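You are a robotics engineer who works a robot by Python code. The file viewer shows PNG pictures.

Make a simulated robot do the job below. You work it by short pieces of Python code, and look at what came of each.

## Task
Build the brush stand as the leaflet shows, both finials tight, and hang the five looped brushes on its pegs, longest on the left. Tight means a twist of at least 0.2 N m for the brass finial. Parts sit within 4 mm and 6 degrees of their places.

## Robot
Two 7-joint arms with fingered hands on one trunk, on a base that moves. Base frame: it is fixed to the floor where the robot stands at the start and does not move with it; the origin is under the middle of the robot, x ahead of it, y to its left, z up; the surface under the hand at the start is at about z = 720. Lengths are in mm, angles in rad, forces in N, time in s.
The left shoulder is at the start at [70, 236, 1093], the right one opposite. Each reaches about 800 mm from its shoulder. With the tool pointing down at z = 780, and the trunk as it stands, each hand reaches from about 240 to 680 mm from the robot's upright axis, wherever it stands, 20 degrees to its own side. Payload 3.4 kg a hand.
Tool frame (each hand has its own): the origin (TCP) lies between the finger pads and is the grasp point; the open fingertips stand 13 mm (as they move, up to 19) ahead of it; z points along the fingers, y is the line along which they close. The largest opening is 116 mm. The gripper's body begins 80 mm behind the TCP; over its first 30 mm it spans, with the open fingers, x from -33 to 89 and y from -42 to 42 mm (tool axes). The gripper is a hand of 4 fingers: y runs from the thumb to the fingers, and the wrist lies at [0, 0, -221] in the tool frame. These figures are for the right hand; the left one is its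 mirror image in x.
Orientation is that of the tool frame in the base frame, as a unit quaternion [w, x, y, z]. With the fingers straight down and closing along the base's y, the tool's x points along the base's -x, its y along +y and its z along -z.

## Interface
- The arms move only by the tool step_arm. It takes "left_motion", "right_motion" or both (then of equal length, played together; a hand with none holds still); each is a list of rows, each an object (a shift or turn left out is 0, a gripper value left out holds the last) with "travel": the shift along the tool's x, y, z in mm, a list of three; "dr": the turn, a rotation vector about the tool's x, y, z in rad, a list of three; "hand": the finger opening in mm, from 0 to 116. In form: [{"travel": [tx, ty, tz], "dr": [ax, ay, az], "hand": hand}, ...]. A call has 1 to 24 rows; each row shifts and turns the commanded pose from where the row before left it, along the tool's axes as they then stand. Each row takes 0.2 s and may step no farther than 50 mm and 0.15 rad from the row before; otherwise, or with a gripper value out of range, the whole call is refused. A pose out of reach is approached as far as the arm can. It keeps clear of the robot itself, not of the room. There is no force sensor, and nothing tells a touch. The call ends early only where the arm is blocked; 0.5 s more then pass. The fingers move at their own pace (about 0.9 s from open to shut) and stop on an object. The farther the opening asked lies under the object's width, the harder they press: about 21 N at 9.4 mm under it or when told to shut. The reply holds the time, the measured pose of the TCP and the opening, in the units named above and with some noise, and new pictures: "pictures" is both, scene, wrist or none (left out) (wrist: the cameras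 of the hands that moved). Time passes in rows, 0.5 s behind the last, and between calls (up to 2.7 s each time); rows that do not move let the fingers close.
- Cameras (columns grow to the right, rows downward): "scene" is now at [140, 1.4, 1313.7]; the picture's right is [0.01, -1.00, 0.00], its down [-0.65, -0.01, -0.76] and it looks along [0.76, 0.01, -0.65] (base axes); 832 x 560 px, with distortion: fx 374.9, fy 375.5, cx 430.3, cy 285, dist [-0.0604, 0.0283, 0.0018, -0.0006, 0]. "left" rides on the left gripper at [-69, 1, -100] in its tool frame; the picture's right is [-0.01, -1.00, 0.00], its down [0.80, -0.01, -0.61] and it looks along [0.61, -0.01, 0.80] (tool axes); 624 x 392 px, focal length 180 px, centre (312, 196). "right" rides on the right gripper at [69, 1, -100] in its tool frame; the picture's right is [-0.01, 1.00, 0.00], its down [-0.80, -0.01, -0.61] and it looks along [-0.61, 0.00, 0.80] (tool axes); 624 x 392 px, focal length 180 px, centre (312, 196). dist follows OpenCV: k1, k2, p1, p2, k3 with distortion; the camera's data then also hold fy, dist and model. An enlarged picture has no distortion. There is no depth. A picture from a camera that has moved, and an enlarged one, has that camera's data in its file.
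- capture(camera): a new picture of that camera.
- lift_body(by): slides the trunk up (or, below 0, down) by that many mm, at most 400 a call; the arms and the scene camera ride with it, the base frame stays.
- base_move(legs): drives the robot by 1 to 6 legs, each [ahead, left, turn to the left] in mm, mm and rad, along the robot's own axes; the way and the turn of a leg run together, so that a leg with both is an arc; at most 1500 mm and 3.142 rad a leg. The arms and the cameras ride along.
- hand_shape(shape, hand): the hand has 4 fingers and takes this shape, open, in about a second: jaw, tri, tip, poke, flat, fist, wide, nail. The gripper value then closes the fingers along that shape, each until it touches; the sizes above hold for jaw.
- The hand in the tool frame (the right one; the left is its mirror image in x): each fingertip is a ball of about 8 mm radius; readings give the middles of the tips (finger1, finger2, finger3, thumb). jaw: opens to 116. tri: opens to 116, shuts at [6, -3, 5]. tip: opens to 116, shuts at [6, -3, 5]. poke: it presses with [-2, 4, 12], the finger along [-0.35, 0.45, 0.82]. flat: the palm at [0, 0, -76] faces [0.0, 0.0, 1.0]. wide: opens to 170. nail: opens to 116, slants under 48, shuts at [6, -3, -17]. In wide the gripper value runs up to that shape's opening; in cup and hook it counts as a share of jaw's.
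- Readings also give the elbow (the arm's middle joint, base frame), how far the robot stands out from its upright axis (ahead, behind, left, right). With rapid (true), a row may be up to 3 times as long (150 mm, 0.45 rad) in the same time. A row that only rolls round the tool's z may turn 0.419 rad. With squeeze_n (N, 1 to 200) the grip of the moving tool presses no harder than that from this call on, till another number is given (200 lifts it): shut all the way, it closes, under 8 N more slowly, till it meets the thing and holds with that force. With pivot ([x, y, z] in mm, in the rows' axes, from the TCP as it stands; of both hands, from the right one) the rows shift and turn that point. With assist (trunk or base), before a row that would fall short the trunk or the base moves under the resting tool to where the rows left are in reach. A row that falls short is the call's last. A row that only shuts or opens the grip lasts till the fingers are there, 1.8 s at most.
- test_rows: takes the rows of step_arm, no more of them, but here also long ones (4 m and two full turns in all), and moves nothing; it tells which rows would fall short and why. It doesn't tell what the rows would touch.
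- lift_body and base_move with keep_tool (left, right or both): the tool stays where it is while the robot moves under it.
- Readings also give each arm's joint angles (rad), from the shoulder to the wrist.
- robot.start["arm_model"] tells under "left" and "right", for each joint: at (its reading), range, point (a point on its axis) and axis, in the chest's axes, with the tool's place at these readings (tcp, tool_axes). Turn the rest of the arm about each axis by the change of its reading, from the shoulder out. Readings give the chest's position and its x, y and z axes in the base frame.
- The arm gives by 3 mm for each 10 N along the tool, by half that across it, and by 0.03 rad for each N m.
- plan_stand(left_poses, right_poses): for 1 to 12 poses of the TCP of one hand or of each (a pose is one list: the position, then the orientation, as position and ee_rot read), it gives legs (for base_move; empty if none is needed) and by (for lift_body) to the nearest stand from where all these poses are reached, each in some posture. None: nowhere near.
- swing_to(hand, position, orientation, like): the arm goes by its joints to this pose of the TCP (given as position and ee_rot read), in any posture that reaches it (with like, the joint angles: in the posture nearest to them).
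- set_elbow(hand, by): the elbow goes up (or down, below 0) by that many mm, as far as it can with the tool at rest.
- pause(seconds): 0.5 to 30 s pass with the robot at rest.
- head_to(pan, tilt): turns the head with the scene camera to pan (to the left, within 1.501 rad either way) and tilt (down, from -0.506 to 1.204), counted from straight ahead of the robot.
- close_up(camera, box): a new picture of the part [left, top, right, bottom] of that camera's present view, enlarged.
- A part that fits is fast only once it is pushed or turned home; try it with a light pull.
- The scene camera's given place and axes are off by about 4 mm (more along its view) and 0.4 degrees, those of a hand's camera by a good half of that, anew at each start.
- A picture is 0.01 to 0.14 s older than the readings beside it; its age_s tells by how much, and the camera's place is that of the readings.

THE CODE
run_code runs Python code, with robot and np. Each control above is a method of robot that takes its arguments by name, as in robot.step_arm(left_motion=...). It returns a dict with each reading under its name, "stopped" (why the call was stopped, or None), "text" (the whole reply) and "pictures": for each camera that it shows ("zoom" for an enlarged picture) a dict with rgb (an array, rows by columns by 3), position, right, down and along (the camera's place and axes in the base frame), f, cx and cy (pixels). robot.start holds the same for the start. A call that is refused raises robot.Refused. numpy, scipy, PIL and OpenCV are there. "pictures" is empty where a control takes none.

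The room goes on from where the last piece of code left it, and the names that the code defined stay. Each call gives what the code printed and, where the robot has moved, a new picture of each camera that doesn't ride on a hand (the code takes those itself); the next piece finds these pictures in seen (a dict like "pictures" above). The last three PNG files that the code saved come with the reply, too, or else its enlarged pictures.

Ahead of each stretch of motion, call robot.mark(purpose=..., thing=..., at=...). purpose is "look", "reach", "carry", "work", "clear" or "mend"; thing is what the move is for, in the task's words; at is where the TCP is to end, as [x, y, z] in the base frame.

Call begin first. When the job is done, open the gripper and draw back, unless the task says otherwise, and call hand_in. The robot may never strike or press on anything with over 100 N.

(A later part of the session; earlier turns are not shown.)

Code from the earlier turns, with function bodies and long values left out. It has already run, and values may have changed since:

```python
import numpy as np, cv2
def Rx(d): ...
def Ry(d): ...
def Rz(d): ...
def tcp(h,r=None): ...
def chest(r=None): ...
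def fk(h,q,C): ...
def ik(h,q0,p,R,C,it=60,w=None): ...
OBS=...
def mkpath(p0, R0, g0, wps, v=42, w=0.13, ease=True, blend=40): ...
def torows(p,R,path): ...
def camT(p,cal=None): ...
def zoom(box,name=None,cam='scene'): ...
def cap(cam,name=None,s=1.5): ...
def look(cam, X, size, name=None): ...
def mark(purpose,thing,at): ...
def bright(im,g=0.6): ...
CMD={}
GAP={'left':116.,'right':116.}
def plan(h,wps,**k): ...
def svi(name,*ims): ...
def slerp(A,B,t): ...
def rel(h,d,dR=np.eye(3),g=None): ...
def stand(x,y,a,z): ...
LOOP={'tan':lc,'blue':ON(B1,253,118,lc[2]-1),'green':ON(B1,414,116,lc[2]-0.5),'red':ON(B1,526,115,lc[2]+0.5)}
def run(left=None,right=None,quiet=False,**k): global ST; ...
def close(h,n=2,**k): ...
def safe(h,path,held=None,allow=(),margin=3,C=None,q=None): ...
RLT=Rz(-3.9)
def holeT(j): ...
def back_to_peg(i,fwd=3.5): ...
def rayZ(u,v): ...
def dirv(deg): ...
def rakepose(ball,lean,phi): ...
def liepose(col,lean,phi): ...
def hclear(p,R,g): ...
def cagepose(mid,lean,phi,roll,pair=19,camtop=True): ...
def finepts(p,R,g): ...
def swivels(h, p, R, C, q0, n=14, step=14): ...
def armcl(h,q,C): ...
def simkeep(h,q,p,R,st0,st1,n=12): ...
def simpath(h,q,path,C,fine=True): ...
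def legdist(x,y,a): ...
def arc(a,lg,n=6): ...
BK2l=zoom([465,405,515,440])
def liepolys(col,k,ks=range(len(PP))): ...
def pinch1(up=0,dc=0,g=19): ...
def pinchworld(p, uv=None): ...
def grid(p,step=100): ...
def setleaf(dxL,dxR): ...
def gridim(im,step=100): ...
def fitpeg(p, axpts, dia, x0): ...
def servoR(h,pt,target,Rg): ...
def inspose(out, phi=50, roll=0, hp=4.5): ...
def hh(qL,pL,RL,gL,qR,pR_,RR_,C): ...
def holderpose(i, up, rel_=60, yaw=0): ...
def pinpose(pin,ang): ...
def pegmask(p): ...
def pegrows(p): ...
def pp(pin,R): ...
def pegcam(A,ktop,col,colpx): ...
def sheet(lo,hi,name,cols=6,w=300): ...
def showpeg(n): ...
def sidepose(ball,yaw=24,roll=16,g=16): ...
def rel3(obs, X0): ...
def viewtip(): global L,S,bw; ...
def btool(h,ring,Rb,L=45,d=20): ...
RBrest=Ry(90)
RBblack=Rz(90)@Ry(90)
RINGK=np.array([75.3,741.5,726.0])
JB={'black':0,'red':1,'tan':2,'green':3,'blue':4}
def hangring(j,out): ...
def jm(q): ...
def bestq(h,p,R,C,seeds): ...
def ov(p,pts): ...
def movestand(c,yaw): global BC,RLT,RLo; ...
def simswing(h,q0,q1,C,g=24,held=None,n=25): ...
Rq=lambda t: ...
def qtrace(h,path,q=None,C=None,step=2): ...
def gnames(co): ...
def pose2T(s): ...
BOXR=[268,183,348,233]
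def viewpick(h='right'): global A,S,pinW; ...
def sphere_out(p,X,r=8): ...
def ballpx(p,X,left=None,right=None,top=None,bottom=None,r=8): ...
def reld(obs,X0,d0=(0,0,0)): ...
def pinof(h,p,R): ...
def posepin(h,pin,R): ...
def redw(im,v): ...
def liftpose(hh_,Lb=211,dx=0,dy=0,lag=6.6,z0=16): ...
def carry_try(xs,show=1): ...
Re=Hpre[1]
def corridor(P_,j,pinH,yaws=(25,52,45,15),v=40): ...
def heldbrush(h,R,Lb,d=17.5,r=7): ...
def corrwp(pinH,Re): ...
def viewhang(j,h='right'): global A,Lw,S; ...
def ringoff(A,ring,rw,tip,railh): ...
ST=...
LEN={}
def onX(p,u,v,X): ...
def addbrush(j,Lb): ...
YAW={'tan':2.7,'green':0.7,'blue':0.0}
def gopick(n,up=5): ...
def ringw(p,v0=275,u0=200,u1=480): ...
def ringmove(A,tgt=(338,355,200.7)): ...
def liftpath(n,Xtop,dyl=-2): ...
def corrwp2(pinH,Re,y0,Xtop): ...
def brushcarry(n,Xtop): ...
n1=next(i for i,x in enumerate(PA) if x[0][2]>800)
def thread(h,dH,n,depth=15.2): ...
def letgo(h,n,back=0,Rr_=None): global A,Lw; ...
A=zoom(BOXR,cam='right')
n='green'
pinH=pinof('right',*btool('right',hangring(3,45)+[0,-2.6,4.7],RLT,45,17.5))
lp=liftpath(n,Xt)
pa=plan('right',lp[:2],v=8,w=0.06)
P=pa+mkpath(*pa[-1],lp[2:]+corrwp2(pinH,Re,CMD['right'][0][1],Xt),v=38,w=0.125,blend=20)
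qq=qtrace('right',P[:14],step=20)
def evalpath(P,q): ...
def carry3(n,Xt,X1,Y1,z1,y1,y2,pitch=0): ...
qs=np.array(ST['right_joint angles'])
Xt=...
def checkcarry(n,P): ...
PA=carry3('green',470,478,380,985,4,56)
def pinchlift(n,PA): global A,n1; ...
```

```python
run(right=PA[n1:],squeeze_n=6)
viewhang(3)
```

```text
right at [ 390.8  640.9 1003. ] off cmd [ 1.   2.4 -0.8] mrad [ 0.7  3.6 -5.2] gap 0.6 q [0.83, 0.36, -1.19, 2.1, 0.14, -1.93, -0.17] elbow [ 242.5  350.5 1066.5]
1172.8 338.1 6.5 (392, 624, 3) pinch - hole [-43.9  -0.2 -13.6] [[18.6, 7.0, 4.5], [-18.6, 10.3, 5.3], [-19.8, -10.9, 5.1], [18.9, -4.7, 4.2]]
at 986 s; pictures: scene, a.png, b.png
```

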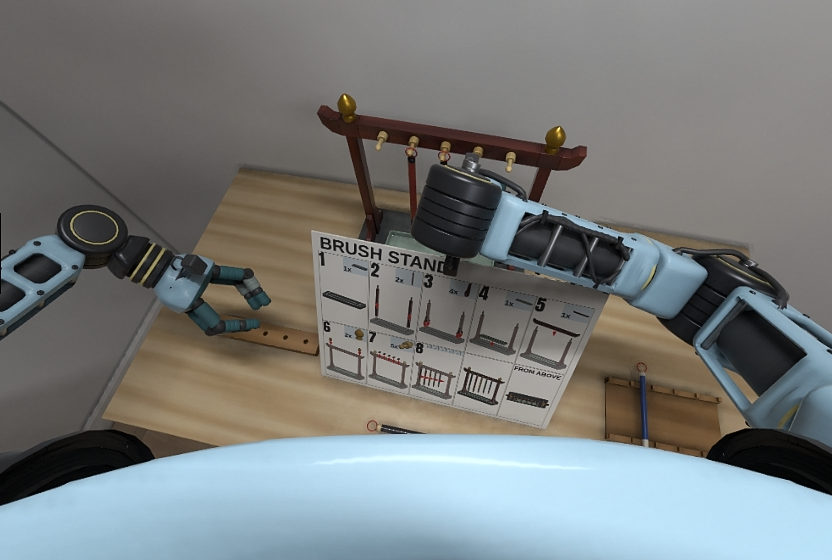

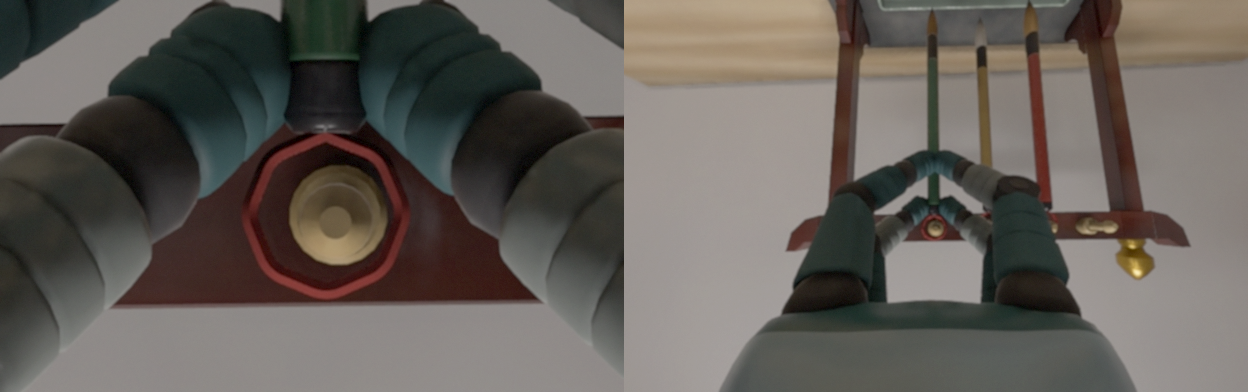

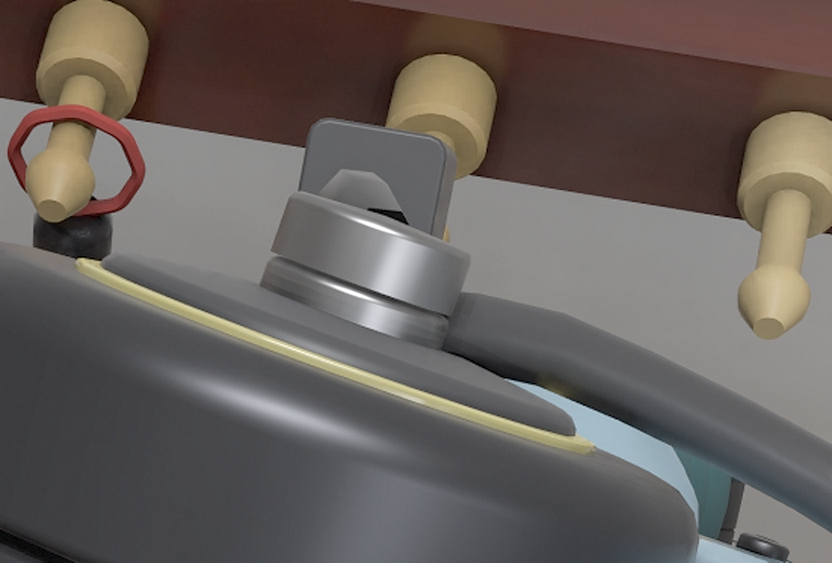

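```python
dH,_=ringoff(A,(326.5,215.5),168,(336,222),184);print(dH)
thread('right',dH,'green',depth=14);viewhang(3)
```

```text
[9.1 0.9 1.1]
right at [412.6 641.  997.9] off cmd [-0.3  2.2 -3. ] mrad [ 0.7  3.6 -5.2] gap 0.6 q [0.85, 0.37, -1.17, 2.03, 0.16, -1.86, -0.2] elbow [ 245.8  350.7 1069.7]
1172.8 338.1 6.5 (392, 624, 3) pinch - hole [-22.1   0.4 -18.7] [[18.6, 7.0, 4.5], [-18.6, 10.3, 5.3], [-19.8, -10.9, 5.1], [18.9, -4.7, 4.2]]
at 988 s; pictures: scene, a.png, b.png
```

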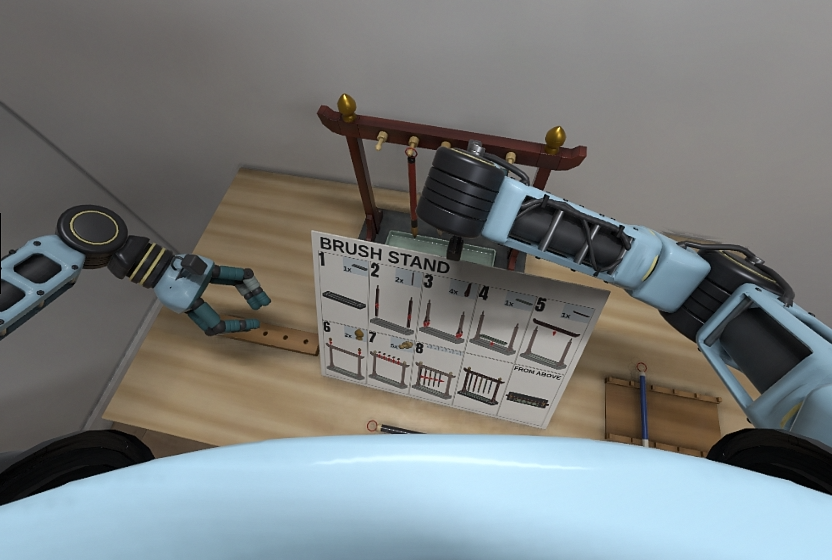

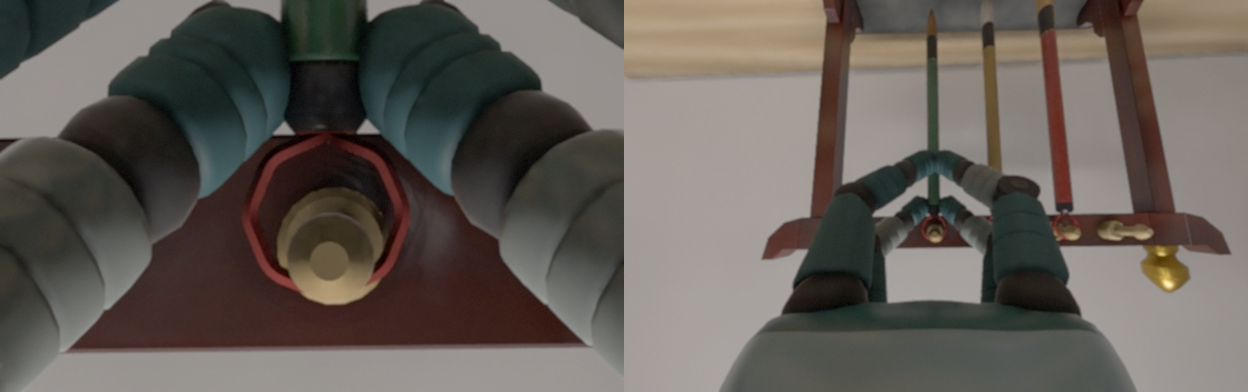

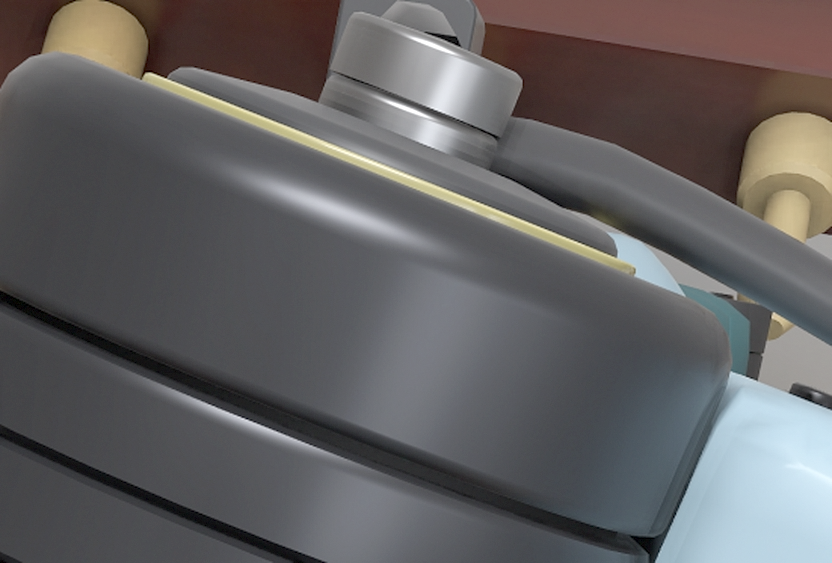

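```python
letgo('right','green')
addbrush(3,198)
def gopick2(n,up=5):
    Rb=Rz(YAW[n])@RBrest;G=btool('right',LOOP[n]+[2.0,-0.5,-0.6],Rb,45,17.5);off=np.array([-1.2,3.2,-2.0]);pg=pinof('right',*G)-off+[0,0,up]
    p0,R0=CMD['right'];pn=pinof('right',p0,R0)
    wp=[(*posepin('right',[384,0.5*pn[1]+255,1026],Rz(36)@Re),22),(*posepin('right',[390,470,1018],Rz(44)@Ry(16)@Re),22),(*posepin('right',[375,0.45*pg[1]+200,940],Rz(22)@Ry(50)@Re),22),(*posepin('right',pg+[25,0,70],Rz(4)@Ry(82)@Re),22),(*posepin('right',pg+[2,0,22],G[1]),22),(*posepin('right',pg,G[1]),22)]
    return plan('right',wp,v=40,w=0.125,blend=25),G
PB,G=gopick2('blue')
print(evalpath(PB,np.array(ST['right_joint angles'])))
q=safe('right',PB,allow=('hand-brushes',),margin=5)
```

```text
right at [ 380.5  641.5 1006.6] off cmd [ 1.6  1.9 -2. ] mrad [ 2.   2.1 -1. ] gap 19.4 q [0.83, 0.35, -1.19, 2.13, 0.13, -1.97, -0.16] elbow [ 244.   358.6 1062.8]
(np.float64(0.1), np.float64(1.08), np.float64(1.48), np.float64(2.49), [0.57, 0.99, -1.17, 1.2, 1.52, -1.69, -1.24], (148, 'leaf'))
right 22 rows; ik err 0.1 q [0.57, 0.99, -1.17, 1.2, 1.52, -1.69, -1.24] q2max 1.48 elbow [ 172.1  194.2 1098.7] {'hand-table': (14, 21), 'hand-brushes': (-12, 21), 'hand-pegin2': (32, 0), 'hand-pegin3': (16, 0), 'hand-pegin4': (13, 2), 'hand-hung3': (23, 0)}
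at 991 s; pictures: scene, a.png
```

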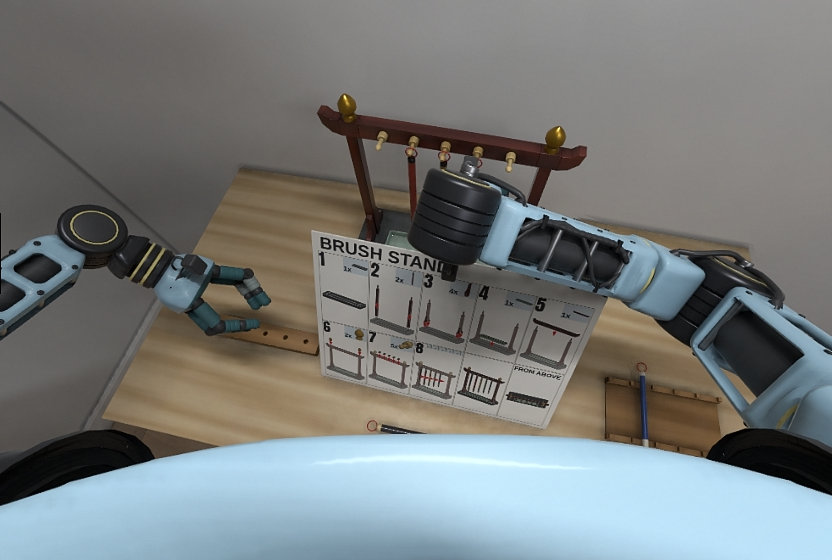

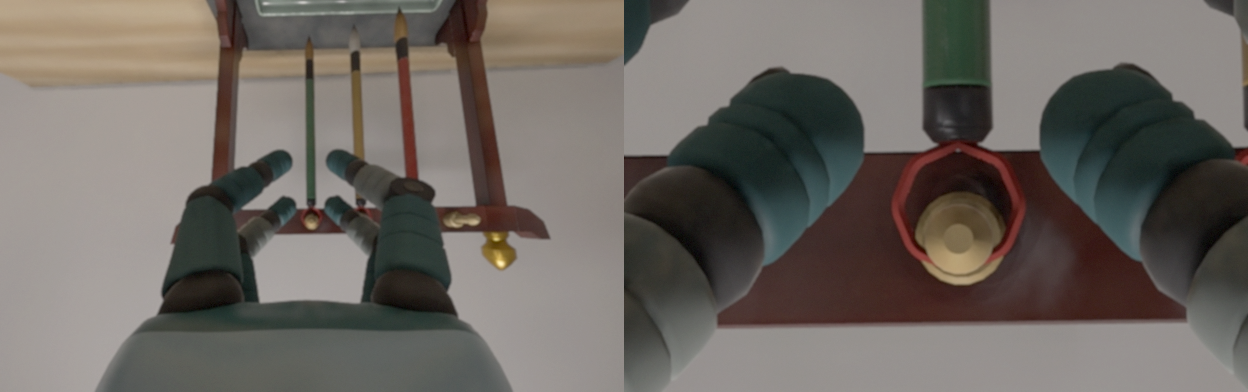

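```python
mark('reach','blue brush',G[0])
run(right=PB)
viewpick();print(ringw(A),ringmove(A))
```

```text
right at [247.6 270.3 757.1] off cmd [-1.2  3.9 -2.3] mrad [ 2.8 -0.2 -2.6] gap 21.4 q [0.56, 0.99, -1.17, 1.22, 1.52, -1.69, -1.22] elbow [ 173.3  193.8 1098.3]
pinch [257.7 270.3 740.3] [[18.7, 19.1, 4.9], [-18.3, 19.4, 4.6], [-19.6, -19.2, 4.5], [19.2, -19.2, 4.9]]
A [[582.0, -183.0], [552.0, 169.0], [155.0, 185.0], [110.0, -182.0]] 1400.1 343.2 102.4 S [[355.0, 458.0], [233.0, 285.0], [558.0, 343.0], [702.0, 529.0]]
(233, 426, 194, 329.5, 350, 348) [-0.4 -0.9 -4.6]
at 996 s; pictures: scene, a.png, b.png
```

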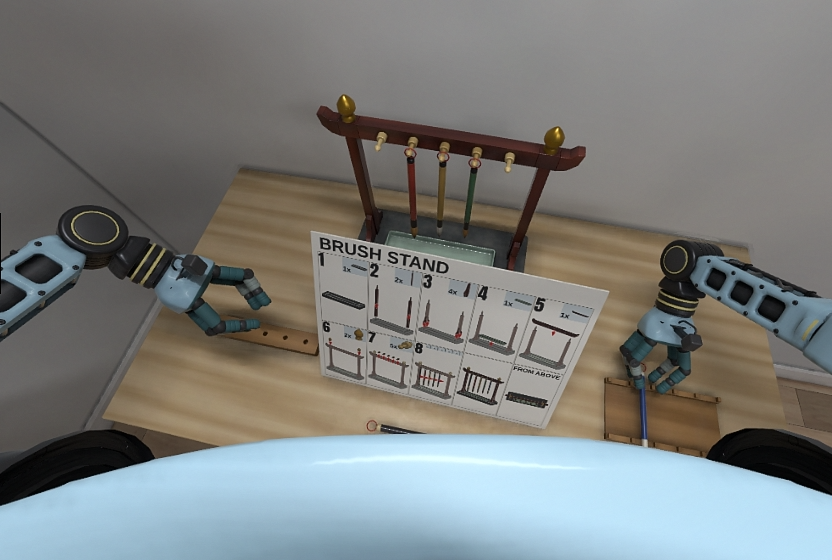

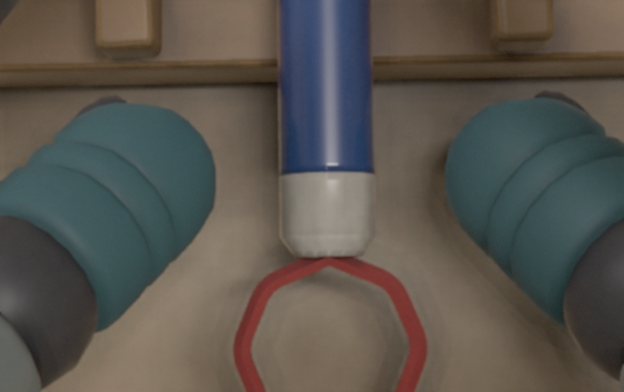

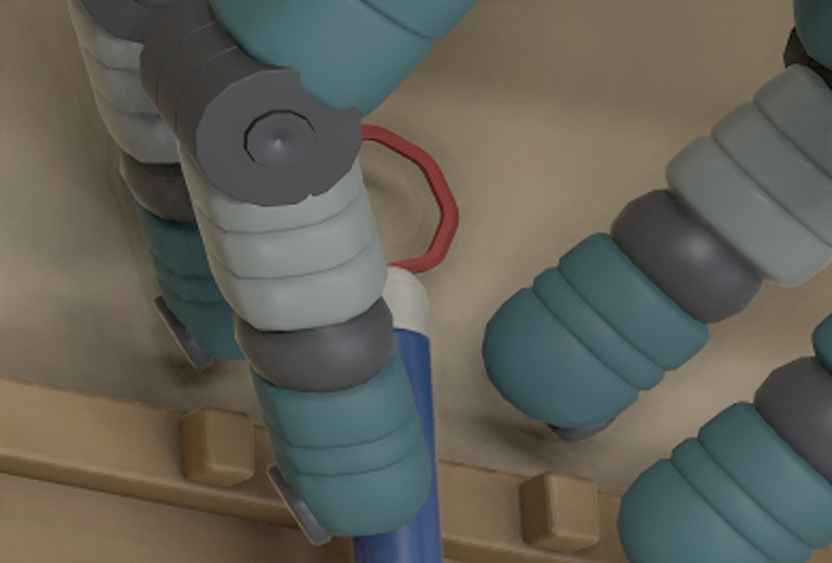

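```python
mv=ringmove(A,tgt=(335,355,200.7))
run(right=[rel('right',mv*[0.8,0.9,0.5],g=15),rel('right',mv+[0,0,0.2],g=15)])
A=zoom(BOXR,cam='right');print(ringw(A),ringmove(A,tgt=(335,355,200.7)));svi('a.png',bright(A['rgb'],0.65))
qs=np.array(ST['right_joint angles'])
def carry4(n,Xt,X1,Y1,z1,y1,y2):
    pinH=pinof('right',*btool('right',hangring(JB[n],45)+[0,-2.6,4.7],RLT,45,17.5))
    lp=liftpath(n,Xt,dyl=0);pa=plan('right',lp[:2],v=8,w=0.06)
    wp=[(*posepin('right',[X1,Y1,z1],Rz(y1)@Re),0),(*posepin('right',[400,475,1022],Rz(y2)@Re),0),(*posepin('right',[388,555,1022],Rz(y2*0.7)@Re),0),(*posepin('right',[392,pinH[1]-6,1016],Rz(y2*0.2)@Re),0),(*posepin('right',pinH,Re),0)]
    return [(p,R,0) for p,R,g in pa+mkpath(*pa[-1],lp[2:]+wp,v=38,w=0.125,blend=16)]
for y2 in(48,56):
    PA=carry4('blue',470,478,380,975,4,y2);print(evalpath(PA,qs))
checkcarry('blue',PA)
```

```text
right at [247.5 269.6 753.1] off cmd [-0.9  3.8 -1.9] mrad [ 3.4  0.2 -1. ] gap 15.9 q [0.56, 0.98, -1.17, 1.2, 1.52, -1.68, -1.23] elbow [ 172.3  195.9 1093.6]
(229, 429, 201, 329.0, 362, 360) [ 0.6 -0.6  0.1]
(np.float64(0.2), np.float64(0.58), np.float64(1.64), np.float64(2.5), [0.75, 0.53, -1.12, 2.24, 0.15, -1.9, -0.21], (78, 'leaf'))
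(np.float64(0.3), np.float64(0.53), np.float64(1.65), np.float64(2.49), [0.73, 0.52, -1.1, 2.24, 0.13, -1.9, -0.23], (77, 'leaf'))
right 17 rows; ik err 0.2 q [0.53, 1.52, -1.01, 2.22, 0.41, -0.88, -0.22] q2max 1.61 elbow [ 115.6  122.8 1210.5] {'hand-table': (14, 0), 'hand-brushes': (-12, 0)}
right 17 rows; ik err 0.3 q [0.73, 0.52, -1.1, 2.24, 0.13, -1.9, -0.23] q2max 1.65 elbow [ 224.5  306.7 1059.2] {'hand-leaf': (31, 9), 'hand-pegin3': (27, 16), 'hand-pegin4': (6, 16), 'hand-hung3': (30, 16), 'held-pegin4': (8, 16)}
every row is in reach
right fingertips at the last pose, as
at 997 s; pictures: scene, a.png
```

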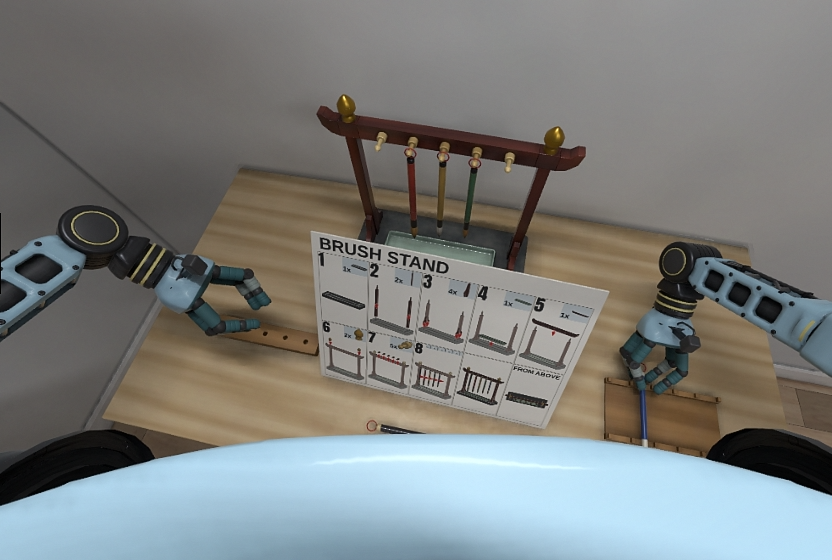

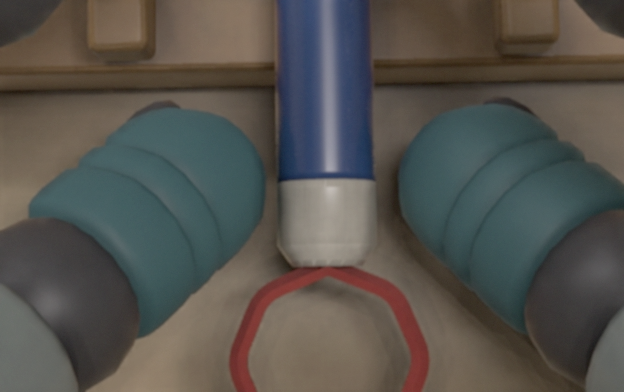

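```python
pinchlift('blue',PA)
```

```text
right at [247.8 269.6 753.2] off cmd [-0.6  3.8 -1.8] mrad [ 3.4  0.2 -1. ] gap 1.3 q [0.56, 0.98, -1.17, 1.2, 1.52, -1.68, -1.23] elbow [ 172.6  192.5 1093.9]
(235, 435, 201, 335.0, 364, 362)
right at [299.7 269.  785.1] off cmd [-0.5  3.2 -2.9] mrad [ 2.4 -2.9 -4.3] gap 1.3 q [0.59, 1.12, -1.09, 1.41, 1.48, -1.58, -1.15] elbow [ 165.8  170.  1126. ]
(234, 434, 201, 334.0, 363, 362)
at 1000 s; pictures: scene, a.png
```

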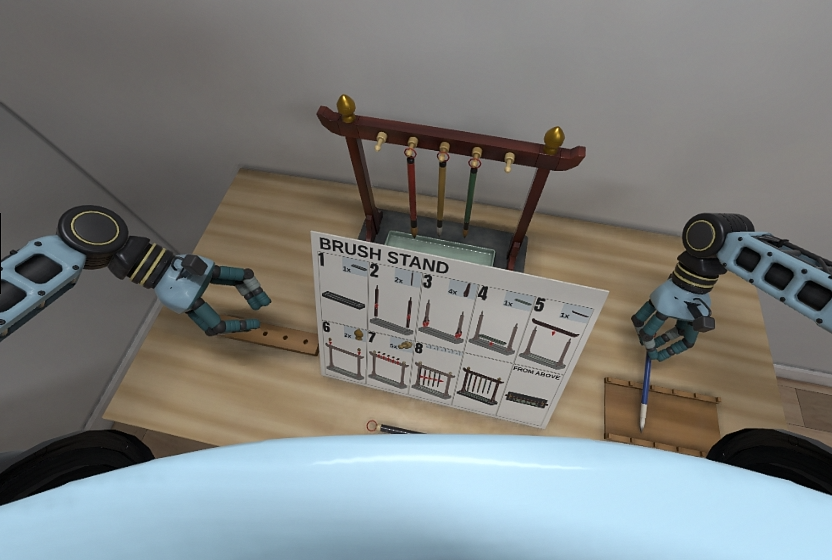

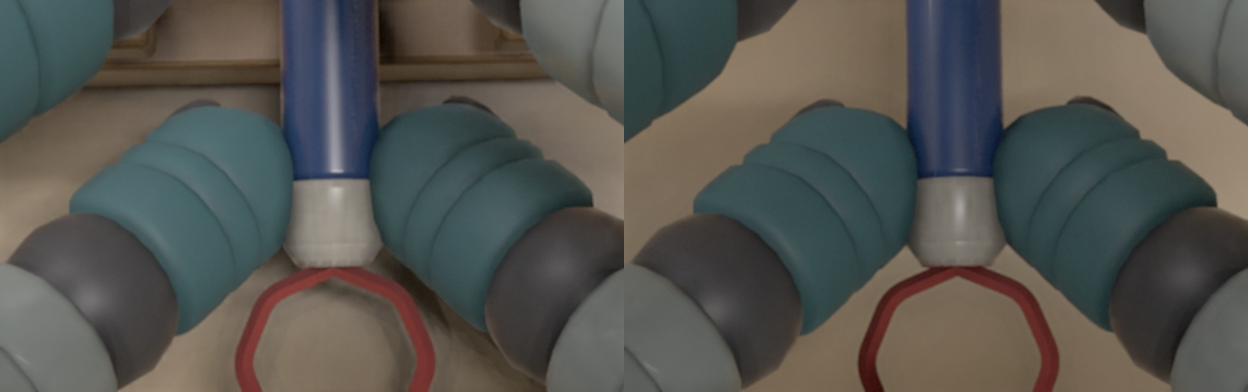

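```python
run(right=PA[n1:],squeeze_n=6)
viewhang(4)
```

```text
right at [ 390.1  592.2 1002.8] off cmd [ 1.4  1.7 -1. ] mrad [-0.5  0.6 -3.9] gap 1.3 q [0.74, 0.52, -1.11, 2.24, 0.13, -1.9, -0.22] elbow [ 226.1  309.2 1061.6]
1172.8 338.1 6.5 (392, 624, 3) pinch - hole [-43.6  -0.9 -13.8] [[18.8, 6.4, 3.7], [-17.9, 9.6, 4.1], [-18.9, -10.2, 3.3], [19.2, -5.7, 3.7]]
at 1008 s; pictures: scene, a.png, b.png
```

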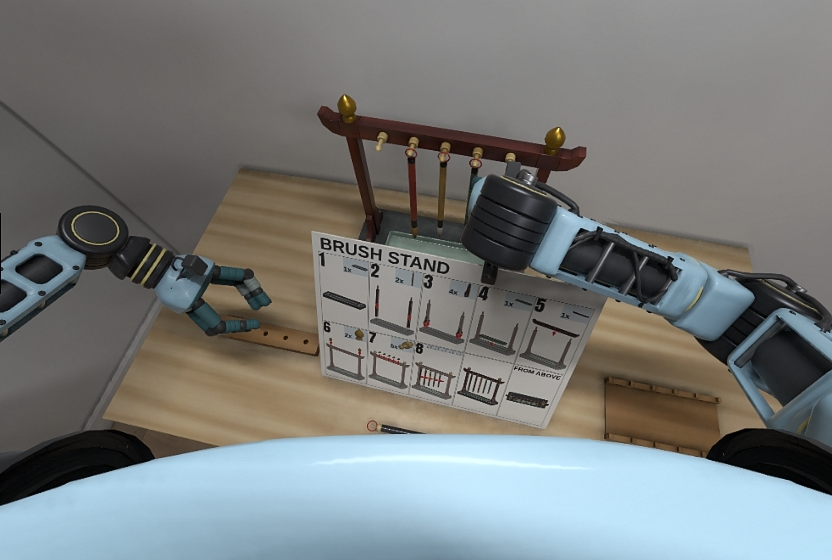

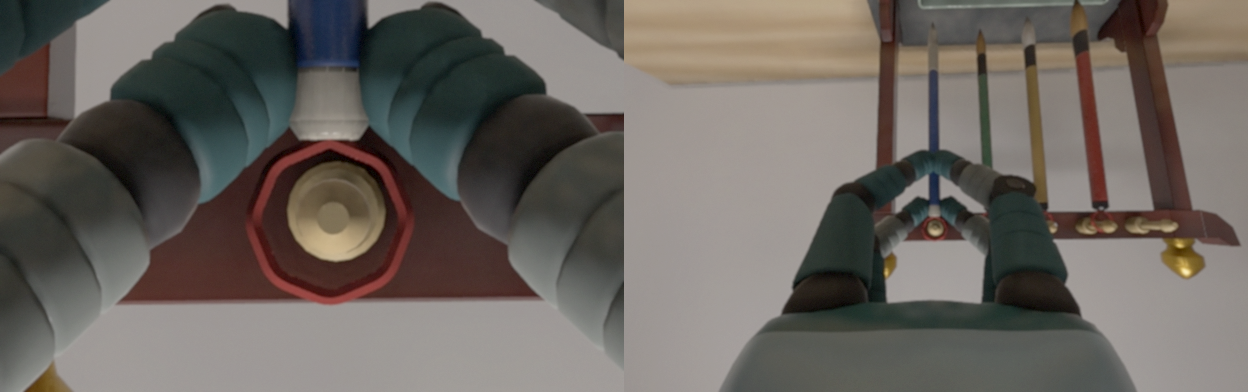

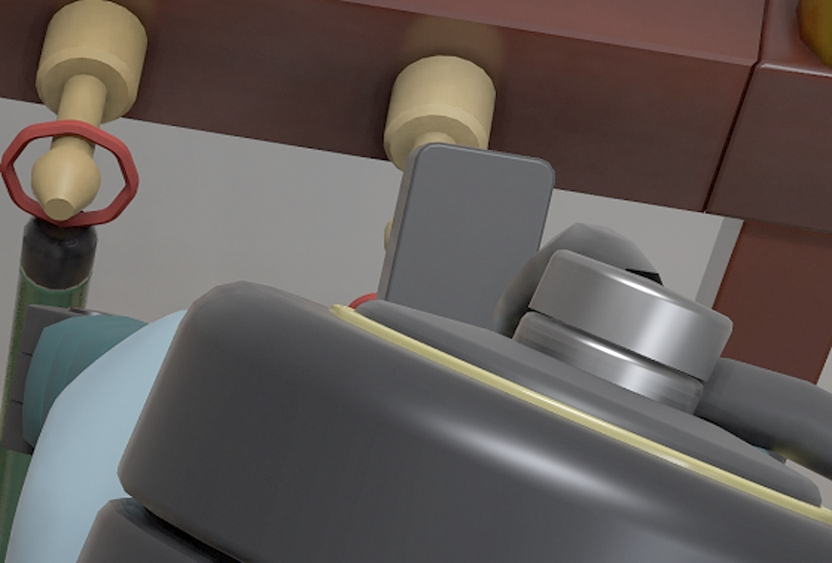

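```python
dH,_=ringoff(A,(330.5,222),168,(333,217),185);print(dH)
thread('right',dH,'blue',depth=16.5);viewhang(4)
```

```text
[ 8.   0.2 -0.2]
right at [413.  591.8 997.4] off cmd [-0.2  1.7 -2.2] mrad [-1.7 -1.  -5.5] gap 1.3 q [0.75, 0.53, -1.09, 2.18, 0.15, -1.83, -0.24] elbow [ 227.4  303.  1063.1]
1172.8 338.1 6.5 (392, 624, 3) pinch - hole [-20.7  -0.8 -19.2] [[18.8, 6.4, 3.7], [-17.9, 9.6, 4.1], [-18.9, -10.2, 3.3], [19.2, -5.7, 3.7]]
at 1010 s; pictures: scene, a.png, b.png
```

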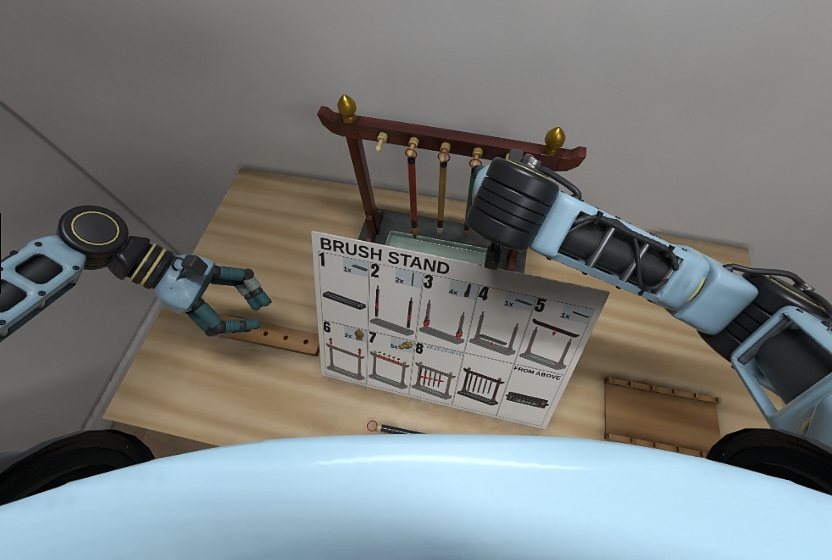

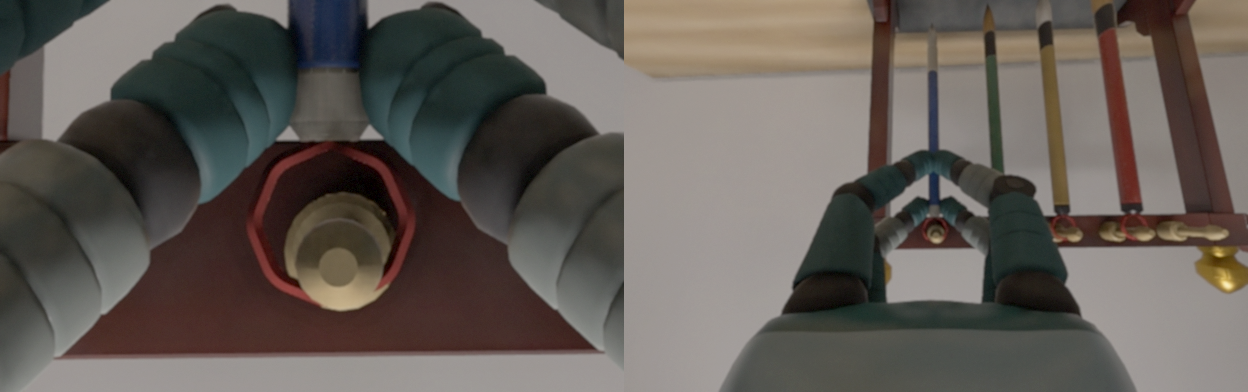

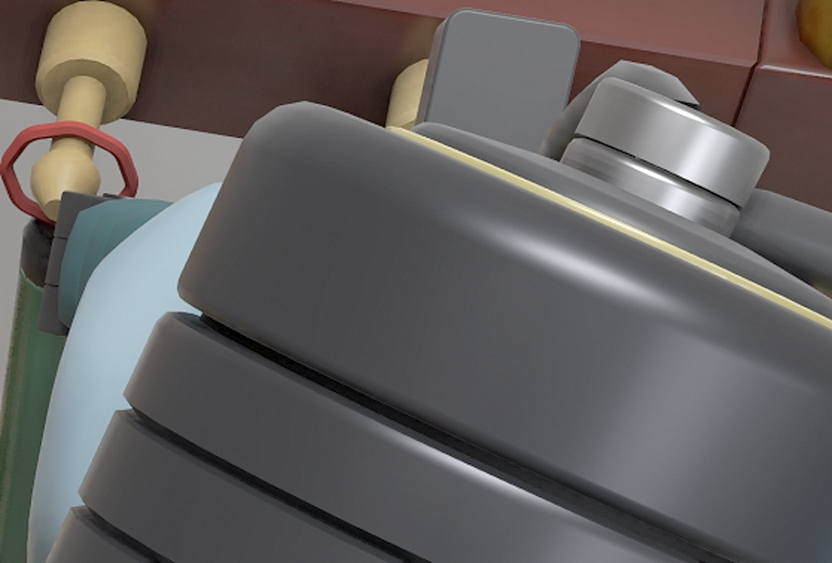

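```python
letgo('right','blue')
addbrush(4,182)
Zs=[look('right',holeT(j)-[19,0,4],62) for j in(1,2)]
svi('b.png',*[bright(p['rgb'],0.6) for p in Zs])
```

```text
right at [ 380.2  594.  1004.6] off cmd [ 1.   3.2 -2.7] mrad [-0.5  0.6 -3.9] gap 18.2 q [0.73, 0.51, -1.12, 2.28, 0.12, -1.94, -0.21] elbow [ 224.9  307.2 1057.3]
at 1012 s; pictures: scene, a.png, b.png
```

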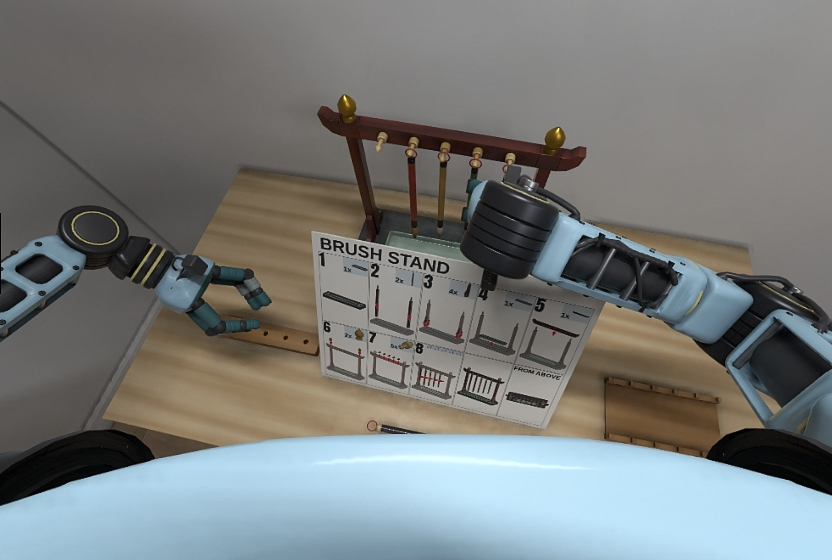

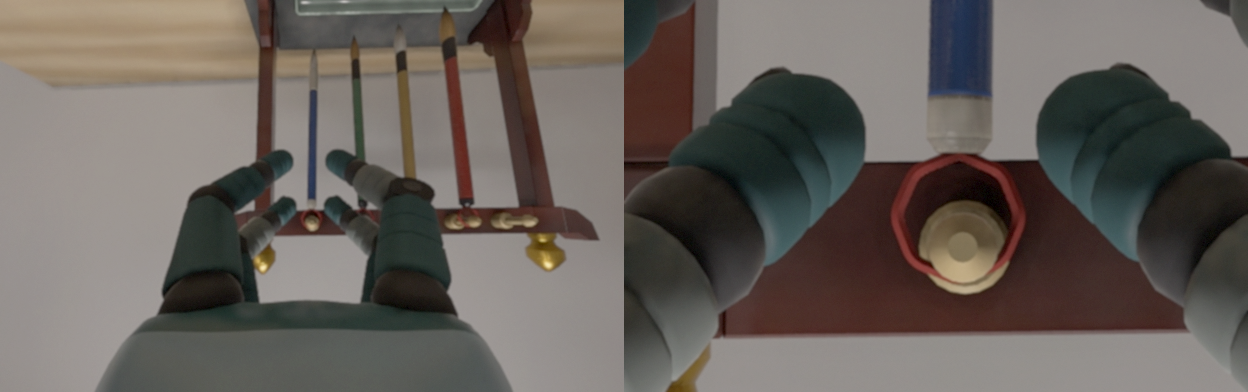

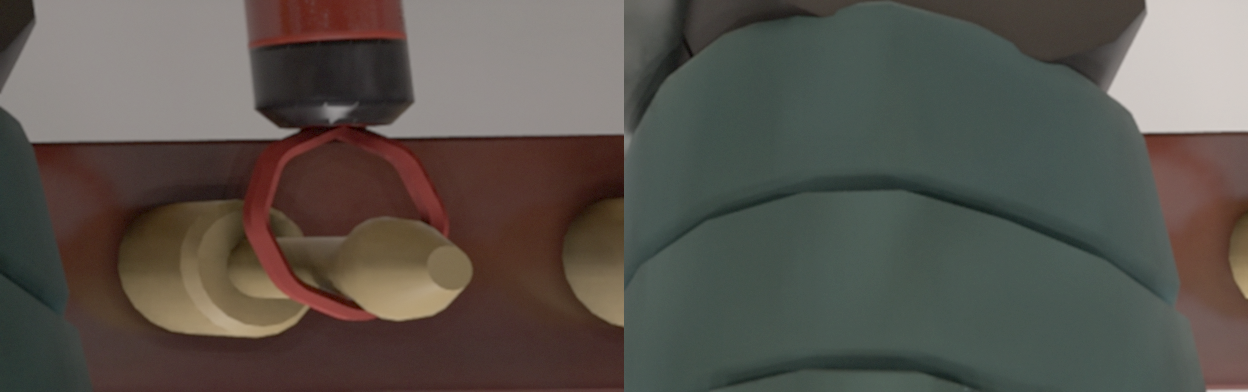

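```python
Zk=look('scene',np.array([75,720,726.]),110);svi('a.png',ov(Zk,[RINGK]))
p0,R0=CMD['right']
RET=(*posepin('right',[400,320,1000],Rz(20)@Ry(35)@Re),40)
PRt=plan('right',[(*posepin('right',[385,540,1026],Rz(38)@Re),22),(*posepin('right',[392,460,1020],Rz(44)@Ry(18)@Re),26),RET],v=40,w=0.125,blend=25)
print(evalpath(PRt,np.array(ST['right_joint angles'])));qr=safe('right',PRt,margin=5)
STK=[-210,598,11.4,1235];CK=stand(*STK)
Lk=60;Gk=btool('left',RINGK+[0,0,2.3],RBblack,Lk,17.5)
Hk=btool('left',hangring(0,45),Rz(-10)@RLT,Lk,17.5);Rk=Hk[1];pinHk=pinof('left',*Hk)
def blackcarry(p0,R0,Yt=905):
    pn=pinof('left',p0,R0);Lb=244-17.5;z0=2;wp=[]
    for s in(0.04,0.1,0.2,0.34,0.5,0.64,0.77,0.87,0.94,1.0,1.06):
        hh_=s*Lb-z0;t=np.degrees(np.arcsin(min(s,0.94)))+(20*min((s-0.94)/0.12,1) if s>0.94 else 0)
        t-=2*(1-np.clip((s-1.0)/0.06,0,1));u=np.clip((s-0.1)/0.9,0,1)
        wp.append((*posepin('left',pn+[0,(Yt-pn[1])*np.sin(u*np.pi/2),hh_],Rx(max(t,0))@R0),0))
    Ru=Rx(90)@R0
    wp+=[(*posepin('left',[120,Yt+15,1000],slerp(Ru,Rk,0.25)),0),(*posepin('left',[250,Yt+25,1020],slerp(Ru,Rk,0.7)),0),(*posepin('left',[345,Yt+5,1024],Rk),0),(*posepin('left',[388,pinHk[1]+35,1020],Rk),0),(*posepin('left',pinHk,Rk),0)]
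    pa=mkpath(p0,R0,0,wp[:2],v=7,w=0.05)
    return [(p,R,0) for p,R,g in pa+mkpath(*pa[-1],wp[2:],v=36,w=0.125,blend=20)]
PK=blackcarry(*Gk)
qk0=ik('left',np.array([-0.1,0.9,-0.4,1.6,1.7,-1.1,-0.2]),*Gk,CK)[0]
qtrace('left',PK,q=qk0,C=CK,step=3)
i0=next(i for i,x in enumerate(PK) if x[0][2]>950)
q=safe('left',PK[:i0],q=qk0,C=CK,allow=('hand-table',))
q=safe('left',PK[i0:],q=q,C=CK,held=heldbrush('left',Rk,226.5),allow=('hand-pegin0',),margin=5)
```

```text
(np.float64(1.3), np.float64(1.04), np.float64(1.62), np.float64(2.51), [0.67, 1.62, -0.76, 2.15, 1.48, -1.33, -1.14], (213, 'wall'))
right 14 rows; ik err 1.3 q [0.67, 1.62, -0.76, 2.15, 1.48, -1.33, -1.14] q2max 1.62 elbow [ 102.9  119.3 1246.8] {'hand-pegin3': (31, 0), 'hand-pegin4': (16, 0), 'hand-hung3': (33, 0), 'hand-hung4': (22, 0)}
0 [75.0, 719.0, 750.0] [0.02, 0.57, -0.63, 1.48, 1.65, -1.13, -0.2] 0.0
3 [75.0, 718.0, 765.0] [0.01, 0.62, -0.64, 1.6, 1.59, -1.11, -0.08] 0.1
6 [75.0, 761.0, 800.0] [0.02, 0.79, -0.61, 1.83, 1.49, -1.13, 0.14] 0.0
9 [75.0, 840.0, 867.0] [0.11, 1.06, -0.54, 2.12, 1.35, -1.3, 0.47] 0.0
12 [75.0, 877.0, 919.0] [0.34, 1.06, -0.6, 2.3, 1.16, -1.66, 0.74] 0.0
15 [75.0, 885.0, 948.0] [0.71, 0.93, -0.98, 2.35, 0.98, -2.01, 0.97] 0.0
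18 [86.0, 891.0, 971.0] [1.33, 0.86, -1.62, 2.34, 1.08, -1.99, 1.12] 0.0
21 [121.0, 905.0, 996.0] [1.43, 0.97, -1.63, 2.39, 1.0, -1.86, 0.68] 0.0
24 [177.0, 914.0, 1005.0] [1.49, 1.06, -1.63, 2.31, 0.94, -1.61, 0.2] 0.0
27 [233.0, 923.0, 1014.0] [1.52, 1.1, -1.62, 2.16, 1.0, -1.33, -0.3] 0.0
30 [298.0, 917.0, 1017.0] [1.53, 1.01, -1.6, 1.88, 1.19, -1.1, -0.84] 0.0
33 [356.0, 852.0, 1016.0] [1.52, 0.73, -1.6, 1.62, 1.26, -1.06, -1.0] 0.0
36 [391.0, 788.0, 1004.0] [1.51, 0.48, -1.61, 1.41, 1.23, -1.06, -0.94] 0.3
left 16 rows; ik err 0.1 q [0.71, 0.93, -0.98, 2.35, 0.98, -2.01, 0.97] q2max 1.1 elbow [-102.8 1069.8 1108.5] {'hand-leaf': (27, 0), 'hand-table': (3, 0), 'hand-strutL': (8, 6), 'hand-plate': (29, 0)}
left 21 rows; ik err 0.3 q [1.51, 0.48, -1.61, 1.41, 1.23, -1.06, -0.94] q2max 1.1 elbow [  39.   991.6 1218.7] {'hand-leaf': (32, 16), 'hand-pegin0': (8, 20), 'hand-pegin1': (26, 20), 'hand-hung1': (29, 20), 'held-table': (11, 0), 'held-base': (31, 20), 'held-trayin': (18, 20), 'held-pegin0': (10, 20), 'held-pegin1': (34, 20)}
at 1012 s; pictures: a.png
```

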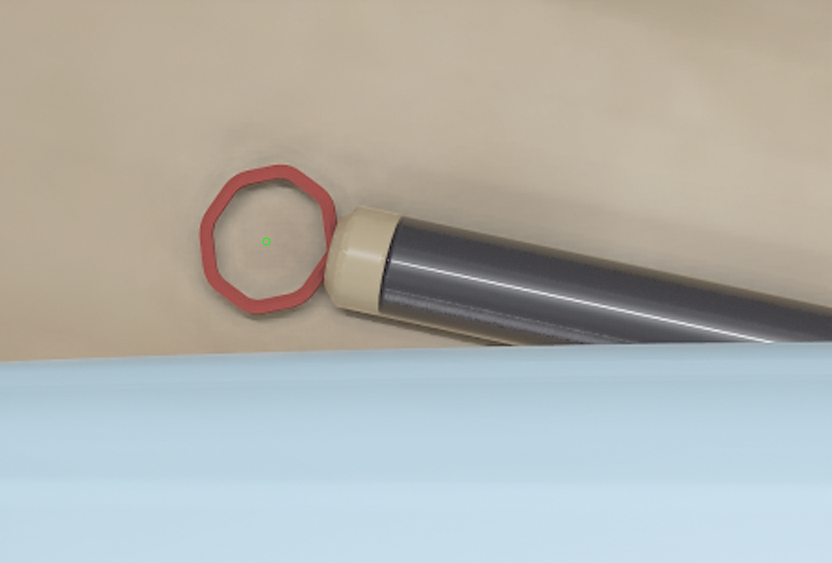

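```python
print(camT(BK2l)[0],camT(Zk)[0])
svi('a.png',cv2.resize(bright(BK2l['rgb'],0.7)[290:530,210:560],None,fx=2.3,fy=2.3,interpolation=cv2.INTER_CUBIC),cv2.resize(bright(Zk['rgb'],0.7)[140:340,170:460],None,fx=2.76,fy=2.76,interpolation=cv2.INTER_CUBIC))
Zl=look('left',RINGK,90);svi('b.png',bright(Zl['rgb'],0.6));print(camT(Zl)[0])
```

```text
[  56.2  832.8 1318. ] [  28.2  624.5 1427.7]
[196.1 969.4 997.1]
at 1012 s; pictures: a.png, b.png
```

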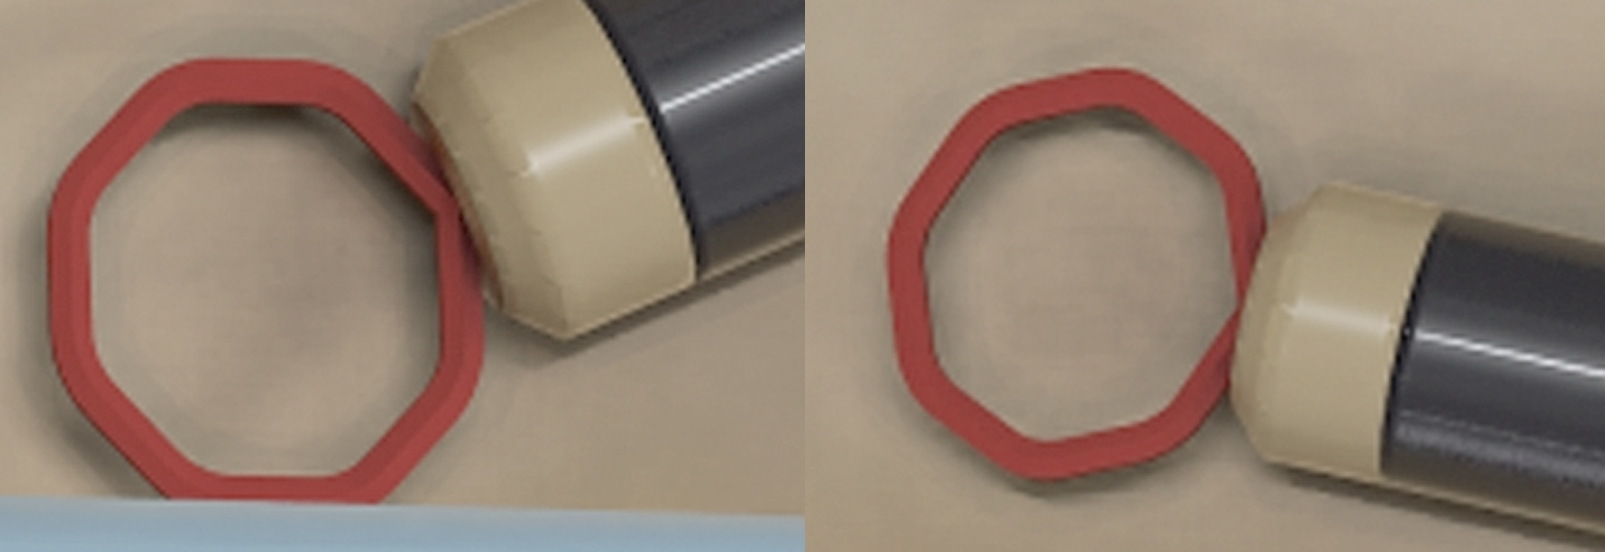

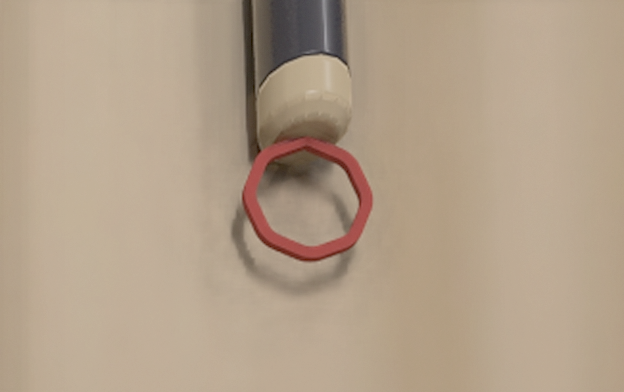

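```python
import inspect
print(RET, len(PRt))
print(tcp('right'),GAP, pose2T(ST), chest())
qtrace('right',PRt,step=1)
try: safe('right',PRt,allow=('hand-hung4','hand-peg'))
except AssertionError as e: print(e)
print(OBS.keys())
def trows(h,P):
    r=robot.test_rows(**{h+'_motion':torows(*CMD[h],P)});print(r['text'][:900])
trows('right',PRt)
S=cap('scene','s.png')
```

```text
(array([ 381.5,  313.7, 1001.3]), array([[-0.9, -0.3,  0.2],
       [-0.3,  0.9,  0. ],
       [-0.2, -0. , -1. ]]), 40) 14
(array([ 380.2,  594. , 1004.6]), array([[-0.7,  0. ,  0.7],
       [ 0. ,  1. , -0. ],
       [-0.7, -0. , -0.7]])) {'left': 24.0, 'right': 20} [-87.3 598.    0.2] (array([ -84. ,  602. , 1237.3]), array([[ 1. , -0.2,  0. ],
       [ 0.2,  1. ,  0. ],
       [-0. , -0. ,  1. ]]))
0 [378.0, 585.0, 1008.0] [0.72, 0.58, -1.1, 2.32, 0.16, -1.87, -0.26] 0.0
1 [377.0, 574.0, 1010.0] [0.69, 0.71, -1.06, 2.4, 0.23, -1.75, -0.33] 0.0
2 [376.0, 564.0, 1011.0] [0.67, 0.84, -1.01, 2.46, 0.32, -1.6, -0.4] 0.0
3 [374.0, 553.0, 1013.0] [0.64, 0.98, -0.96, 2.5, 0.42, -1.44, -0.49] 0.0
4 [373.0, 543.0, 1014.0] [0.6, 1.11, -0.9, 2.51, 0.53, -1.27, -0.6] 1.3
5 [372.0, 529.0, 1016.0] [0.58, 1.25, -0.84, 2.51, 0.68, -1.09, -0.73] 1.1
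6 [374.0, 501.0, 1016.0] [0.61, 1.37, -0.8, 2.48, 0.93, -1.04, -0.9] 0.1
7 [376.0, 472.0, 1016.0] [0.66, 1.43, -0.78, 2.42, 1.15, -1.07, -1.08] 0.1
8 [378.0, 438.0, 1014.0] [0.68, 1.48, -0.76, 2.35, 1.31, -1.14, -1.2] 0.0
9 [379.0, 407.0, 1011.0] [0.68, 1.53, -0.75, 2.31, 1.37, -1.18, -1.19] 0.0
10 [380.0, 377.0, 1008.0] [0.68, 1.58, -0.75, 2.27, 1.41, -1.22, -1.17] 0.0
11 [381.0, 347.0, 1005.0] [0.68, 1.6, -0.75, 2.22, 1.45, -1.27, -1.15] 0.0
12 [381.0, 324.0, 1002.0] [0.68, 1.62, -0.75, 2.17, 1.47, -1.31, -1.14] 0.0
13 [382.0, 314.0, 1001.0] [0.67, 1.62, -0.76, 2.15, 1.48, -1.33, -1.14] 0.2
right 14 rows; ik err 1.3 q [0.67, 1.62, -0.76, 2.15, 1.48, -1.33, -1.14] q2max 1.62 elbow [ 102.9  119.3 1246.8] {'hand-pegin3': (31, 0), 'hand-pegin4': (16, 0), 'hand-hung3': (33, 0), 'hand-hung4': (22, 0)}
dict_keys(['leaf', 'wall', 'wallL', 'table', 'base', 'postR', 'tipR', 'postL', 'tipL', 'brLb', 'buLb', 'brRb', 'buRb', 'brLf', 'buLf', 'holder', 'brushes', 'brRf', 'buRf', 'trayin', 'railon', 'finL', 'finR', 'pegin0', 'pegin1', 'pegin2', 'pegin3', 'strutL', 'strutR', 'plate', 'pegin4', 'hung1', 'hung2', 'hung3', 'hung4'])
right hand would fall short: row 5, 6 (row 5: joint 4 at its end (1 is at the shoulder); short by 6.0 mm and 0.052 rad; another posture of the arm reaches the last pose; with assist the robot looks for a place from which the rows are in reach)
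right fingertips at the last pose, as now bent (base frame): [[851.0, -99.0, 991.0], [877.0, -126.0, 997.0], [852.0, -151.0, 998.0], [825.0, -125.0, 991.0]]
at 1012 s; pictures: scene, s.png
```

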